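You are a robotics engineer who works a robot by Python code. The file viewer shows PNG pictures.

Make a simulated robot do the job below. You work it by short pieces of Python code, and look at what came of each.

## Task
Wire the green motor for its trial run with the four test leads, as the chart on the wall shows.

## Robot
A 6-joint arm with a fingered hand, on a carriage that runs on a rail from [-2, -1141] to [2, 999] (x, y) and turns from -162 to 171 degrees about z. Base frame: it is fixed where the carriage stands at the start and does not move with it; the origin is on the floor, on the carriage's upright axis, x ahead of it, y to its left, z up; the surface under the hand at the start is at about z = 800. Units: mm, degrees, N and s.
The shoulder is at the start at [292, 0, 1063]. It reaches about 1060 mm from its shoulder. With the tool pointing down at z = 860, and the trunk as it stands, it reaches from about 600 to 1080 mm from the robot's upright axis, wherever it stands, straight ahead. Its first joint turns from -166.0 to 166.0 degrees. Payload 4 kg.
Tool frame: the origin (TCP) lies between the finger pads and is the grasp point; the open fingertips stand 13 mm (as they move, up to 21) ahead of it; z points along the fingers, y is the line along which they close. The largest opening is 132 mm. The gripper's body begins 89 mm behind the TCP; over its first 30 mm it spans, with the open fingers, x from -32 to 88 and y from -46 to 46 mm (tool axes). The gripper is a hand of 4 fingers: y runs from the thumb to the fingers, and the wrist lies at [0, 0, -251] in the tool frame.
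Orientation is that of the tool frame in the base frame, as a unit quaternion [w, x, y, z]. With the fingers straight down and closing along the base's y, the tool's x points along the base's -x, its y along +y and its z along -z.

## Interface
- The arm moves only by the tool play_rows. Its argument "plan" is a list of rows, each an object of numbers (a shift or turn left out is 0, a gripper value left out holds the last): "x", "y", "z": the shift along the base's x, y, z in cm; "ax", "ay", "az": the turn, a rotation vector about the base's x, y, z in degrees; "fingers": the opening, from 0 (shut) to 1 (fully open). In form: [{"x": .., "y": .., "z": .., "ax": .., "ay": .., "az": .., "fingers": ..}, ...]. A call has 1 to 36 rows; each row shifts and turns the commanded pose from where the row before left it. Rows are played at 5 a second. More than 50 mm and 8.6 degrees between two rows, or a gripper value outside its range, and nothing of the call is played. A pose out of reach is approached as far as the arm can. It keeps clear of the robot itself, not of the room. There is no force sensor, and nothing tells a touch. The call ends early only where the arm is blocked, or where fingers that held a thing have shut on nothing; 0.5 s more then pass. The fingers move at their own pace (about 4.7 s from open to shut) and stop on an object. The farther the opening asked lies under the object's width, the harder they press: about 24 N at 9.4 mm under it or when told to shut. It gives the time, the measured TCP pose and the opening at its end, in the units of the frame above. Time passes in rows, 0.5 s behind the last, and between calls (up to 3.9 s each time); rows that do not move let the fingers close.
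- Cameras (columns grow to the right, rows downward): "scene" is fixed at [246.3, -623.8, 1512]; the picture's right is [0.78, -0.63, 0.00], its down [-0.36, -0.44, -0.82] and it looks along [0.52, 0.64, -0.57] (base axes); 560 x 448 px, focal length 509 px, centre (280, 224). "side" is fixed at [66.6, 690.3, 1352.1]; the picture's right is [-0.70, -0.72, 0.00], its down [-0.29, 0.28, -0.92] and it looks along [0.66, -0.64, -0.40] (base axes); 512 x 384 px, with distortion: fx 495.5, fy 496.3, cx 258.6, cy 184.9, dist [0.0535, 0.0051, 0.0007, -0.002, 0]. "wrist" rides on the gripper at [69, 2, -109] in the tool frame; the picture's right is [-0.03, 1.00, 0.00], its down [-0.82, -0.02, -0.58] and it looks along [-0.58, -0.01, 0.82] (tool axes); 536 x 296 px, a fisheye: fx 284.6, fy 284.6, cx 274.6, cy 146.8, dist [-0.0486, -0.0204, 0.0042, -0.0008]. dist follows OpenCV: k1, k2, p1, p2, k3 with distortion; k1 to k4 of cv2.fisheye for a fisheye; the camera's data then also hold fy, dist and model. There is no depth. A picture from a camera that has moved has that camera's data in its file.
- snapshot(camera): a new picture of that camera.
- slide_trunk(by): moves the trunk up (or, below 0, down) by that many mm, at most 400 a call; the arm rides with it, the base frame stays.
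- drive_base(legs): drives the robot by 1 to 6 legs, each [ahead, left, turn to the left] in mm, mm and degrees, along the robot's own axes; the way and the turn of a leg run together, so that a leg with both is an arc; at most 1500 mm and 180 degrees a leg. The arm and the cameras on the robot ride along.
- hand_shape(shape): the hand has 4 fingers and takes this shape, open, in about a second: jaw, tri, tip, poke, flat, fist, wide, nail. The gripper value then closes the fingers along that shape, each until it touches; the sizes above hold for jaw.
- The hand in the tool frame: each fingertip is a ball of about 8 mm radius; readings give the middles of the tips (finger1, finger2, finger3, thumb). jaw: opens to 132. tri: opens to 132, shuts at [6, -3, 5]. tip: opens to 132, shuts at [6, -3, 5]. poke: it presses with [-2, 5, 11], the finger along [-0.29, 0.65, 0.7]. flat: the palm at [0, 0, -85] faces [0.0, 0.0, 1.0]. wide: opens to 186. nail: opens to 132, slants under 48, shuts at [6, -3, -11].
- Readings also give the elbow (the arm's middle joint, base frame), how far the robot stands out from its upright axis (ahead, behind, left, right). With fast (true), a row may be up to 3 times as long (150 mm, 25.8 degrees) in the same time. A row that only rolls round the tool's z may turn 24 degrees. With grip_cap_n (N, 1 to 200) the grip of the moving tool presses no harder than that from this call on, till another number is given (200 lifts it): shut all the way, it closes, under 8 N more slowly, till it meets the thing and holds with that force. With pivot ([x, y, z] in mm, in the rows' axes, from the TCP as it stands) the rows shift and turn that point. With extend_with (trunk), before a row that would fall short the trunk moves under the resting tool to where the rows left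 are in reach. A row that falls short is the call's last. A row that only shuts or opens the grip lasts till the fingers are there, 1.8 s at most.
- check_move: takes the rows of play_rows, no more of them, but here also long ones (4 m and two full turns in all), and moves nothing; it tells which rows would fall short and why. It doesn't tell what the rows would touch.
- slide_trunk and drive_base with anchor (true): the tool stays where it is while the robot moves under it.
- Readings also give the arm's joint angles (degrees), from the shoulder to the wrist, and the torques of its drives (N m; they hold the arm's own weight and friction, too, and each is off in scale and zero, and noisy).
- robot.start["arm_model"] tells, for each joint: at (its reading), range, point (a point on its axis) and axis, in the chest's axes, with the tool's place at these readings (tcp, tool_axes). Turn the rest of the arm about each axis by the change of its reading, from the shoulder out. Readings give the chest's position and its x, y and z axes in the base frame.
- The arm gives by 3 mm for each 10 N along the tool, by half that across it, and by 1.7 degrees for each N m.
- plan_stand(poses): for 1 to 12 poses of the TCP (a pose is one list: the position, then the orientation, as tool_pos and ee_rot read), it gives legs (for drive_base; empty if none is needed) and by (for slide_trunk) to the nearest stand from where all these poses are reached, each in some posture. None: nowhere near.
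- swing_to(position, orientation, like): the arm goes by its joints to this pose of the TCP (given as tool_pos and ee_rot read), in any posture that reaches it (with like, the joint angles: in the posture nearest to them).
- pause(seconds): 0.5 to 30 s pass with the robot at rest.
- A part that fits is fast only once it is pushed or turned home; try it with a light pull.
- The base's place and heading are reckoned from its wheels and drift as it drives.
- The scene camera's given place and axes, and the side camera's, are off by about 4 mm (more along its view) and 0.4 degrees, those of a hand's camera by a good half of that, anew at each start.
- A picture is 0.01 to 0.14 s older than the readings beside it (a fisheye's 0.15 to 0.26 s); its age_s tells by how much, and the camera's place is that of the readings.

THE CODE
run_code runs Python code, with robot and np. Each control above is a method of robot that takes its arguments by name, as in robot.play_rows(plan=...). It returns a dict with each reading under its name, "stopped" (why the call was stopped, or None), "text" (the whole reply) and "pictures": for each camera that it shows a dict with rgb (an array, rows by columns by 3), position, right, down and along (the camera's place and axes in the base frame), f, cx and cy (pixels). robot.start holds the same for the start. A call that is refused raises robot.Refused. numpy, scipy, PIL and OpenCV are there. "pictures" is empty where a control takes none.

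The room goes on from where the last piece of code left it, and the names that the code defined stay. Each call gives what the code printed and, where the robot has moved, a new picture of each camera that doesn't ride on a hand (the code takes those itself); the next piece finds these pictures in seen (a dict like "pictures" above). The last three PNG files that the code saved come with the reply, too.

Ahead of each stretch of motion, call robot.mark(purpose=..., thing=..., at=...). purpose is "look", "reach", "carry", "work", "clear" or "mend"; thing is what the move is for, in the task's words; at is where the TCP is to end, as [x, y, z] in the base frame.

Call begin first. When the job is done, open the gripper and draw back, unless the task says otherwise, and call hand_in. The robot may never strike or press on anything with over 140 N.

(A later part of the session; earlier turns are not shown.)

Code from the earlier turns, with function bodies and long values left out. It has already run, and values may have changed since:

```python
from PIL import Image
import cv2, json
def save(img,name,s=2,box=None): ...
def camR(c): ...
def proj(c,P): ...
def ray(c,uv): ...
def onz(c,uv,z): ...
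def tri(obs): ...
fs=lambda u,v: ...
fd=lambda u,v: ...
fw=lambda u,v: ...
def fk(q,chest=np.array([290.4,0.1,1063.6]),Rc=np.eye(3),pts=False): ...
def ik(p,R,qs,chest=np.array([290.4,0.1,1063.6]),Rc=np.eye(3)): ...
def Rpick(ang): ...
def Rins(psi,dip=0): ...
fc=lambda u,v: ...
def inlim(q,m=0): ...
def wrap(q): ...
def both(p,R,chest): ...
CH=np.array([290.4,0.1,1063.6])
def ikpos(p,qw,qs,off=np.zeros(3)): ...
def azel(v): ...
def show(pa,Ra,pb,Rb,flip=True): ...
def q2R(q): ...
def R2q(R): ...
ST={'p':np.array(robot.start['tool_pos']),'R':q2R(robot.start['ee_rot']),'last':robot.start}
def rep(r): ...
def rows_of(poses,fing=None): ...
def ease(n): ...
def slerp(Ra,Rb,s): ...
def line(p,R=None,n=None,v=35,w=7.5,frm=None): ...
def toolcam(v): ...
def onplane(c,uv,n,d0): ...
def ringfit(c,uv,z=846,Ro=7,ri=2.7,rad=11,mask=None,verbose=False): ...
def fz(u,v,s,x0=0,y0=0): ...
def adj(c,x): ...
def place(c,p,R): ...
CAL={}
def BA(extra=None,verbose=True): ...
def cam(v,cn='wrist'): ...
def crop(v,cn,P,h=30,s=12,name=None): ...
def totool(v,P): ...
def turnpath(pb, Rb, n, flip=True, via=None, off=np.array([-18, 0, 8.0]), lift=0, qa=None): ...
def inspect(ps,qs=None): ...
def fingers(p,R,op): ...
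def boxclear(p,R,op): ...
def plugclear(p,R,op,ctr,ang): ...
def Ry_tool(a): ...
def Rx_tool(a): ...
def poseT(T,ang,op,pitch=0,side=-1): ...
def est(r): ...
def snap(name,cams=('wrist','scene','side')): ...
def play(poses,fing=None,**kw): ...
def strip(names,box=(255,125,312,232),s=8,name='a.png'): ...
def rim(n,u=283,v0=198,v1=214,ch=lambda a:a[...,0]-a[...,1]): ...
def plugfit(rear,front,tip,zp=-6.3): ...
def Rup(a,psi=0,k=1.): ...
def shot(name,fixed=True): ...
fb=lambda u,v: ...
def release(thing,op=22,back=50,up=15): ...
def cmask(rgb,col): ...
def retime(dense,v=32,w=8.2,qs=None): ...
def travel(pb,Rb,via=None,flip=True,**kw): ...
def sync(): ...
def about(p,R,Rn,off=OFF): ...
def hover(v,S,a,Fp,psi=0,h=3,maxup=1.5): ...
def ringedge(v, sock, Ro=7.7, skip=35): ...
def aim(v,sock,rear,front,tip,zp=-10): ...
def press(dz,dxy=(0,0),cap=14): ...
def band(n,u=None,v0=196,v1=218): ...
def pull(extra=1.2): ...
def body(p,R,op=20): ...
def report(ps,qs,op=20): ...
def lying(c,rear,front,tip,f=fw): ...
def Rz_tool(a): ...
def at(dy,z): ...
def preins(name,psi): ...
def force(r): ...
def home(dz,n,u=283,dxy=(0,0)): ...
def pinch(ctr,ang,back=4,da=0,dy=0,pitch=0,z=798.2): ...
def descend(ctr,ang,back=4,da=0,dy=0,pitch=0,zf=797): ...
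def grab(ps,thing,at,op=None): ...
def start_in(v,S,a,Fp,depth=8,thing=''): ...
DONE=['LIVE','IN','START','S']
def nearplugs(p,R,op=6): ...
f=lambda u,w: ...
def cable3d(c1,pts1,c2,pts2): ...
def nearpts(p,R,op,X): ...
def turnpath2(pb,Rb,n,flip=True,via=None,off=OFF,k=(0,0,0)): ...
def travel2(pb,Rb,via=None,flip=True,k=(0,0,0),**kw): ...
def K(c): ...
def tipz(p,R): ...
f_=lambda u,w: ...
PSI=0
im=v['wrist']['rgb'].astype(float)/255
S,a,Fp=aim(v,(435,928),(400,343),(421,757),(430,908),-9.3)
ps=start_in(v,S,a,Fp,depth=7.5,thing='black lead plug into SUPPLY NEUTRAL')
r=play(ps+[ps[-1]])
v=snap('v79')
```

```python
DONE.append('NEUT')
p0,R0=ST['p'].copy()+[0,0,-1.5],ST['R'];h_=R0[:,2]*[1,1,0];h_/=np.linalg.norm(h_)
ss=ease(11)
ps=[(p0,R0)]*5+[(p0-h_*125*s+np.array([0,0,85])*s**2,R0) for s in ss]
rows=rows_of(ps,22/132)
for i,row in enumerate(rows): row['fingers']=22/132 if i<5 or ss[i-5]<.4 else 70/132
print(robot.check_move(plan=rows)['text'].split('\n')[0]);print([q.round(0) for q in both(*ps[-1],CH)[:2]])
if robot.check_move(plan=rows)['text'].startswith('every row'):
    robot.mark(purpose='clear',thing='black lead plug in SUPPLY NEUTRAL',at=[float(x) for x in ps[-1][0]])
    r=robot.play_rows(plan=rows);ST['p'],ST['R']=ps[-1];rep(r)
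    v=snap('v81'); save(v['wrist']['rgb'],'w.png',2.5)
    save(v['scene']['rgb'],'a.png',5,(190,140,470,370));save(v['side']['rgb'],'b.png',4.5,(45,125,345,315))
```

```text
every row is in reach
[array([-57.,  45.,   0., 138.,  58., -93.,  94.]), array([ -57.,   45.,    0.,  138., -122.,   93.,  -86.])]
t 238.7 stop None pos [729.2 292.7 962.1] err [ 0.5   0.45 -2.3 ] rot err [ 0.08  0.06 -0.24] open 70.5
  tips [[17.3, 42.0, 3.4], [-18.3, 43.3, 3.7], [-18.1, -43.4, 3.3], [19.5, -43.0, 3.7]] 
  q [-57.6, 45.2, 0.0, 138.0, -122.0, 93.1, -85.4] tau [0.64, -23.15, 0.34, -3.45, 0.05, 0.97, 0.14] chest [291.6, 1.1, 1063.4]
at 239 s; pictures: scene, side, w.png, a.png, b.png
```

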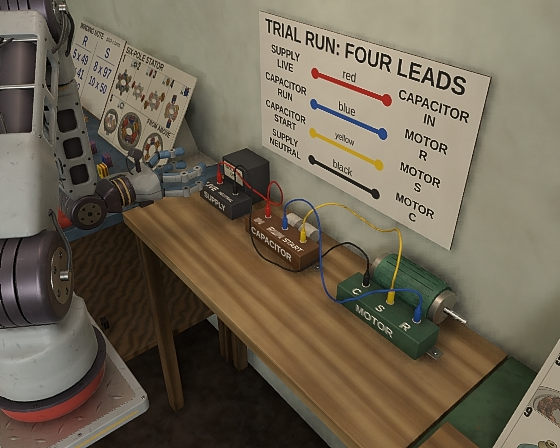

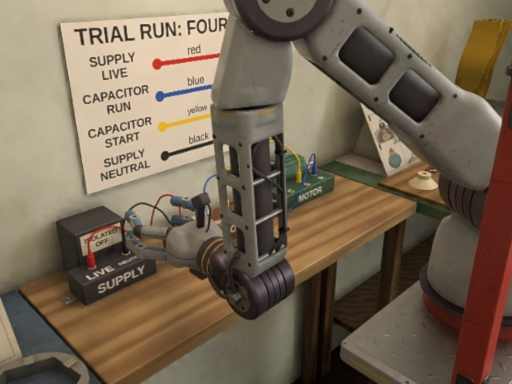

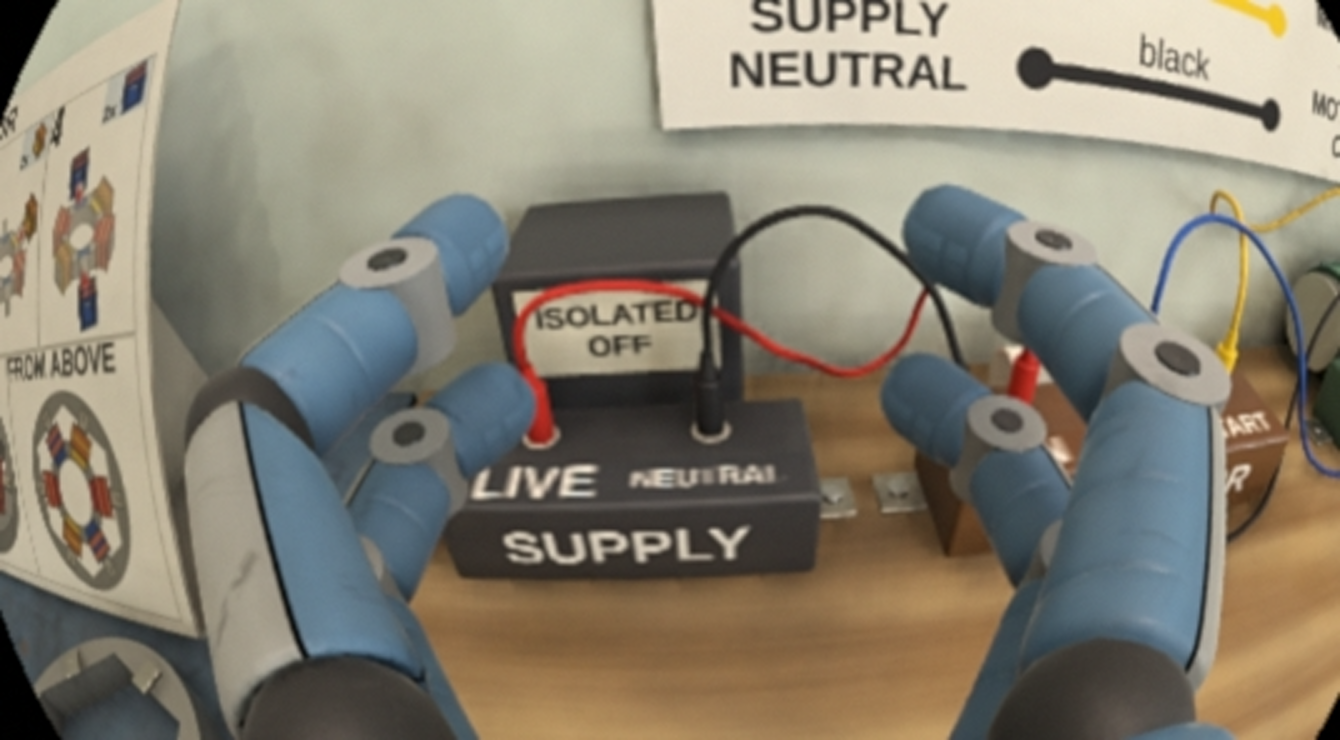

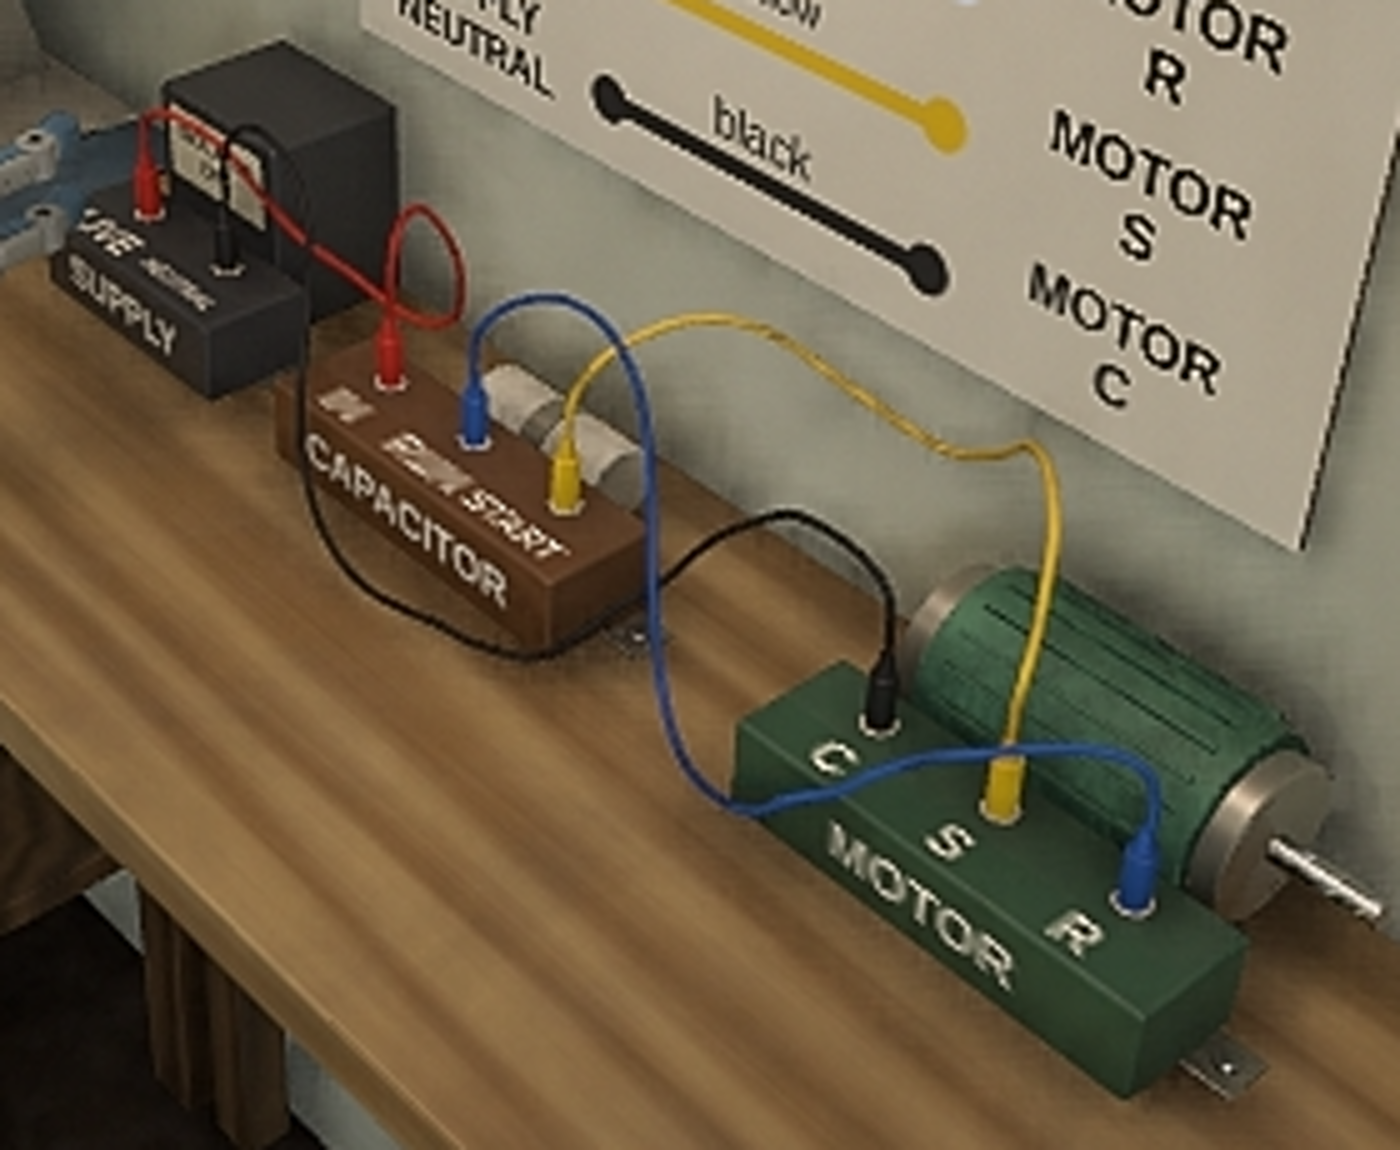

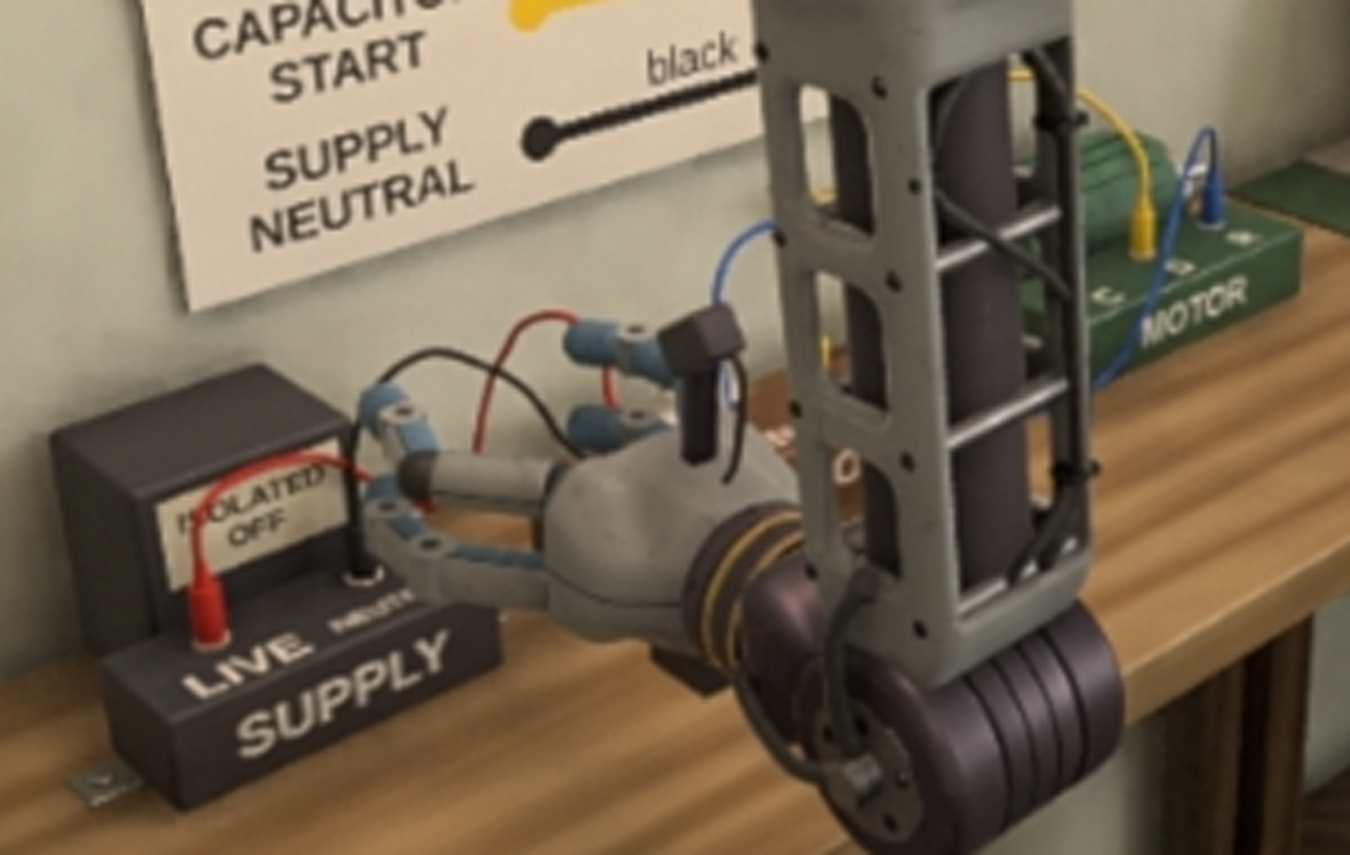

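```python
ims=[robot.snapshot(camera='scene')['pictures']['scene']['rgb'].astype(float) for _ in range(5)]
M_=np.mean(ims,0);M_=(255*(M_/255)**.7).astype(np.uint8);c_=cam(v,'scene');tiles=[]
for n_ in ['LIVE','NEUT','IN','RUN','START','C','S','R']:
    P_=CAL['pts'][n_];u_=proj(c_,P_+[0,0,14])[0];x0,y0=int(u_[0])-10,int(u_[1])-14;s_=16
    t_=cv2.resize(M_[y0:y0+28,x0:x0+21],None,fx=s_,fy=s_,interpolation=cv2.INTER_CUBIC)
    for z_ in (0,26):
        ring=P_+np.array([[6*np.cos(t),6*np.sin(t),z_] for t in np.linspace(0,6.28,14)])
        for q_ in proj(c_,ring): cv2.circle(t_,(int((q_[0]-x0+.5)*s_),int((q_[1]-y0+.5)*s_)),1,(0,255,0),-1)
    cv2.putText(t_,n_,(5,22),0,.7,(255,255,255),2);tiles.append(t_)
Image.fromarray(np.vstack([np.hstack(tiles[:4]),np.hstack(tiles[4:])])).save('a.png')
Image.fromarray(cv2.resize(np.hstack([robot.start['pictures']['scene']['rgb'],v['scene']['rgb']]),None,fx=1.5,fy=1.5,interpolation=cv2.INTER_CUBIC)).save('b.png')
Image.fromarray(cv2.resize(np.hstack([robot.start['pictures']['side']['rgb'],v['side']['rgb']]),None,fx=1.5,fy=1.5,interpolation=cv2.INTER_CUBIC)).save('c.png')
```

```text
at 239 s; pictures: a.png, b.png, c.png
```

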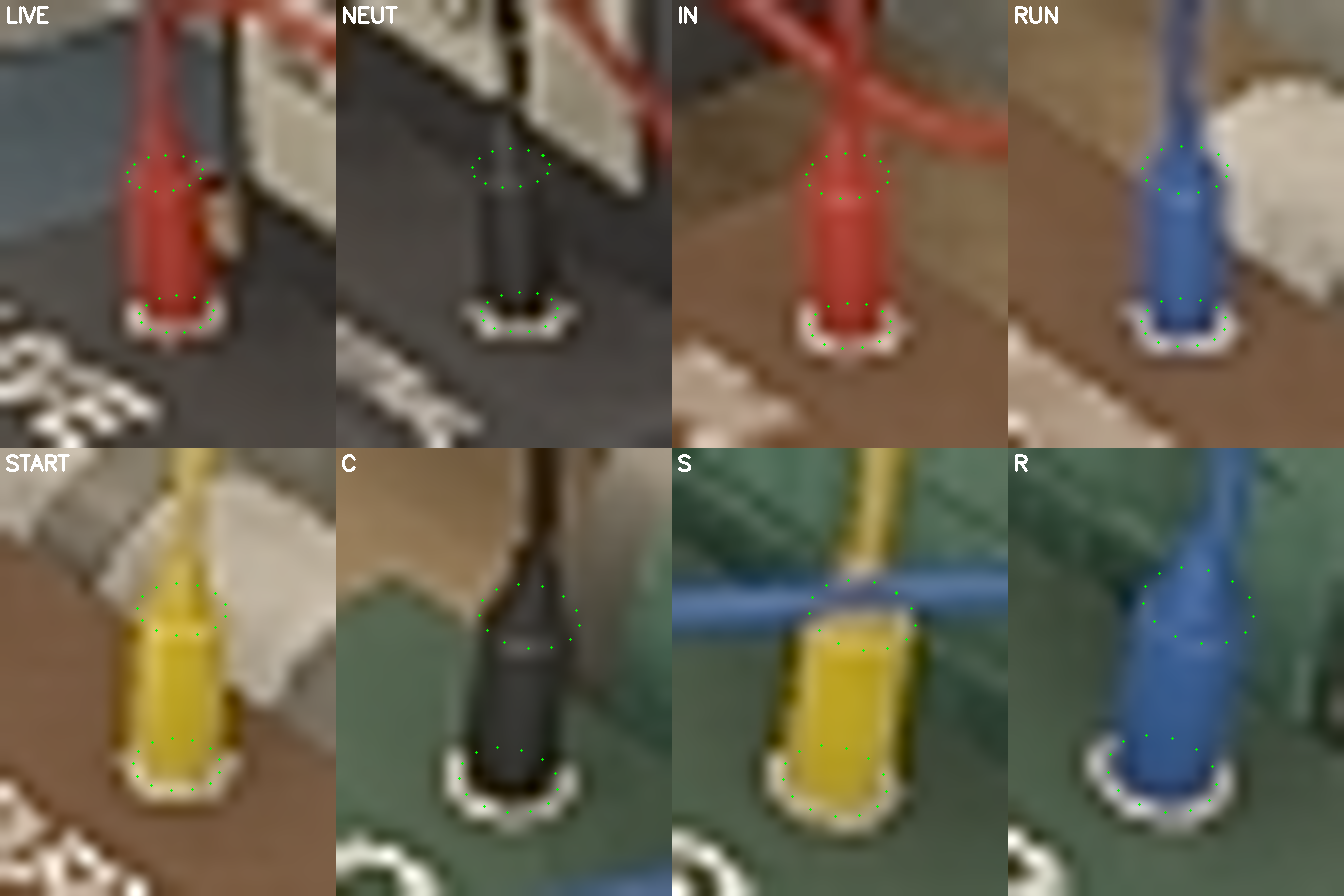

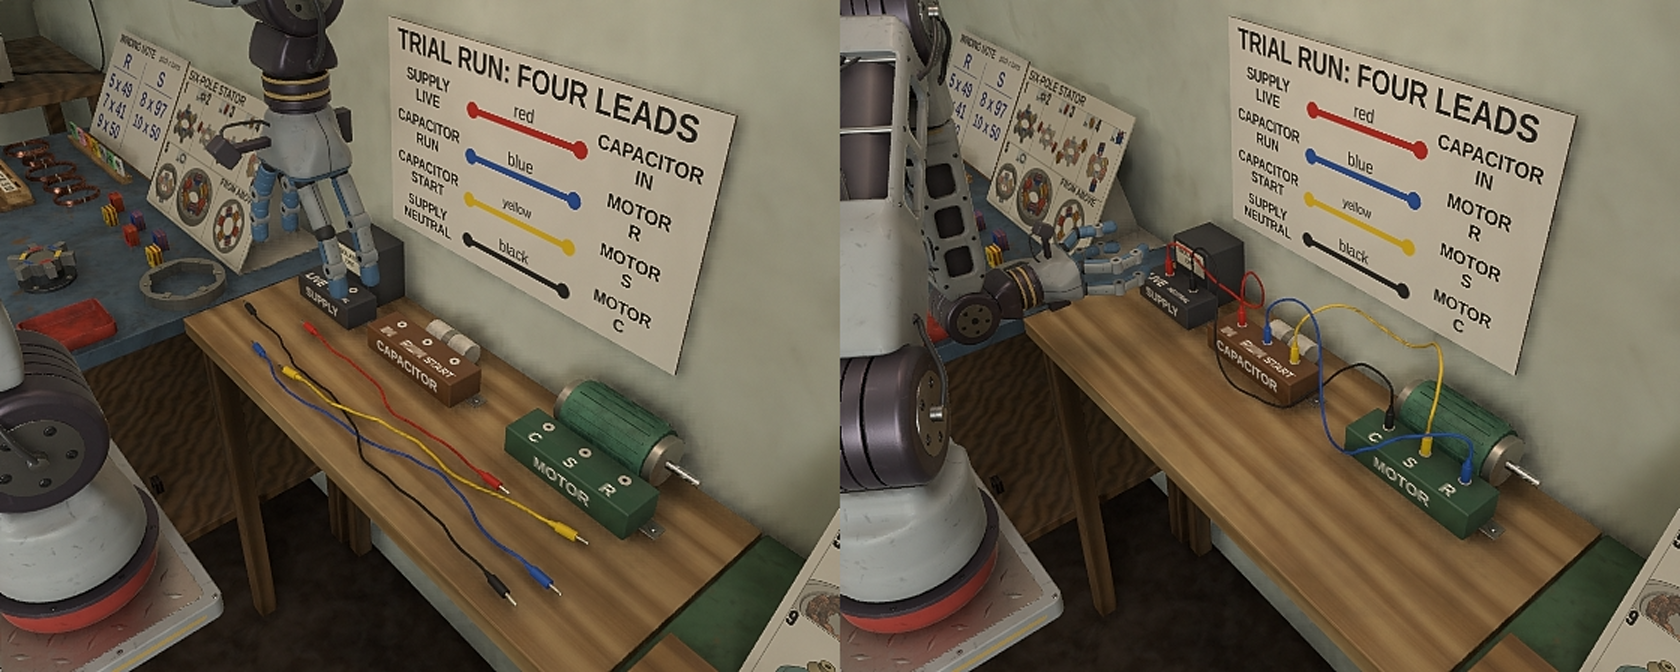

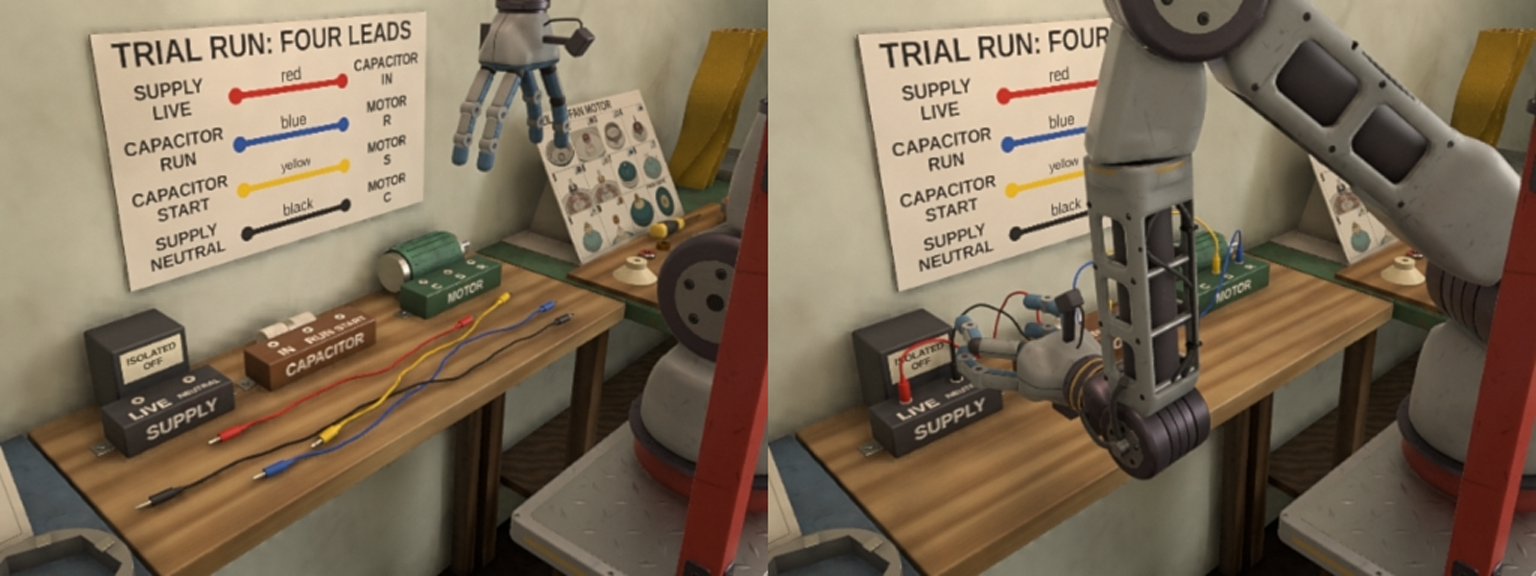

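Request:
hand_in()

```text
Handed in.
```

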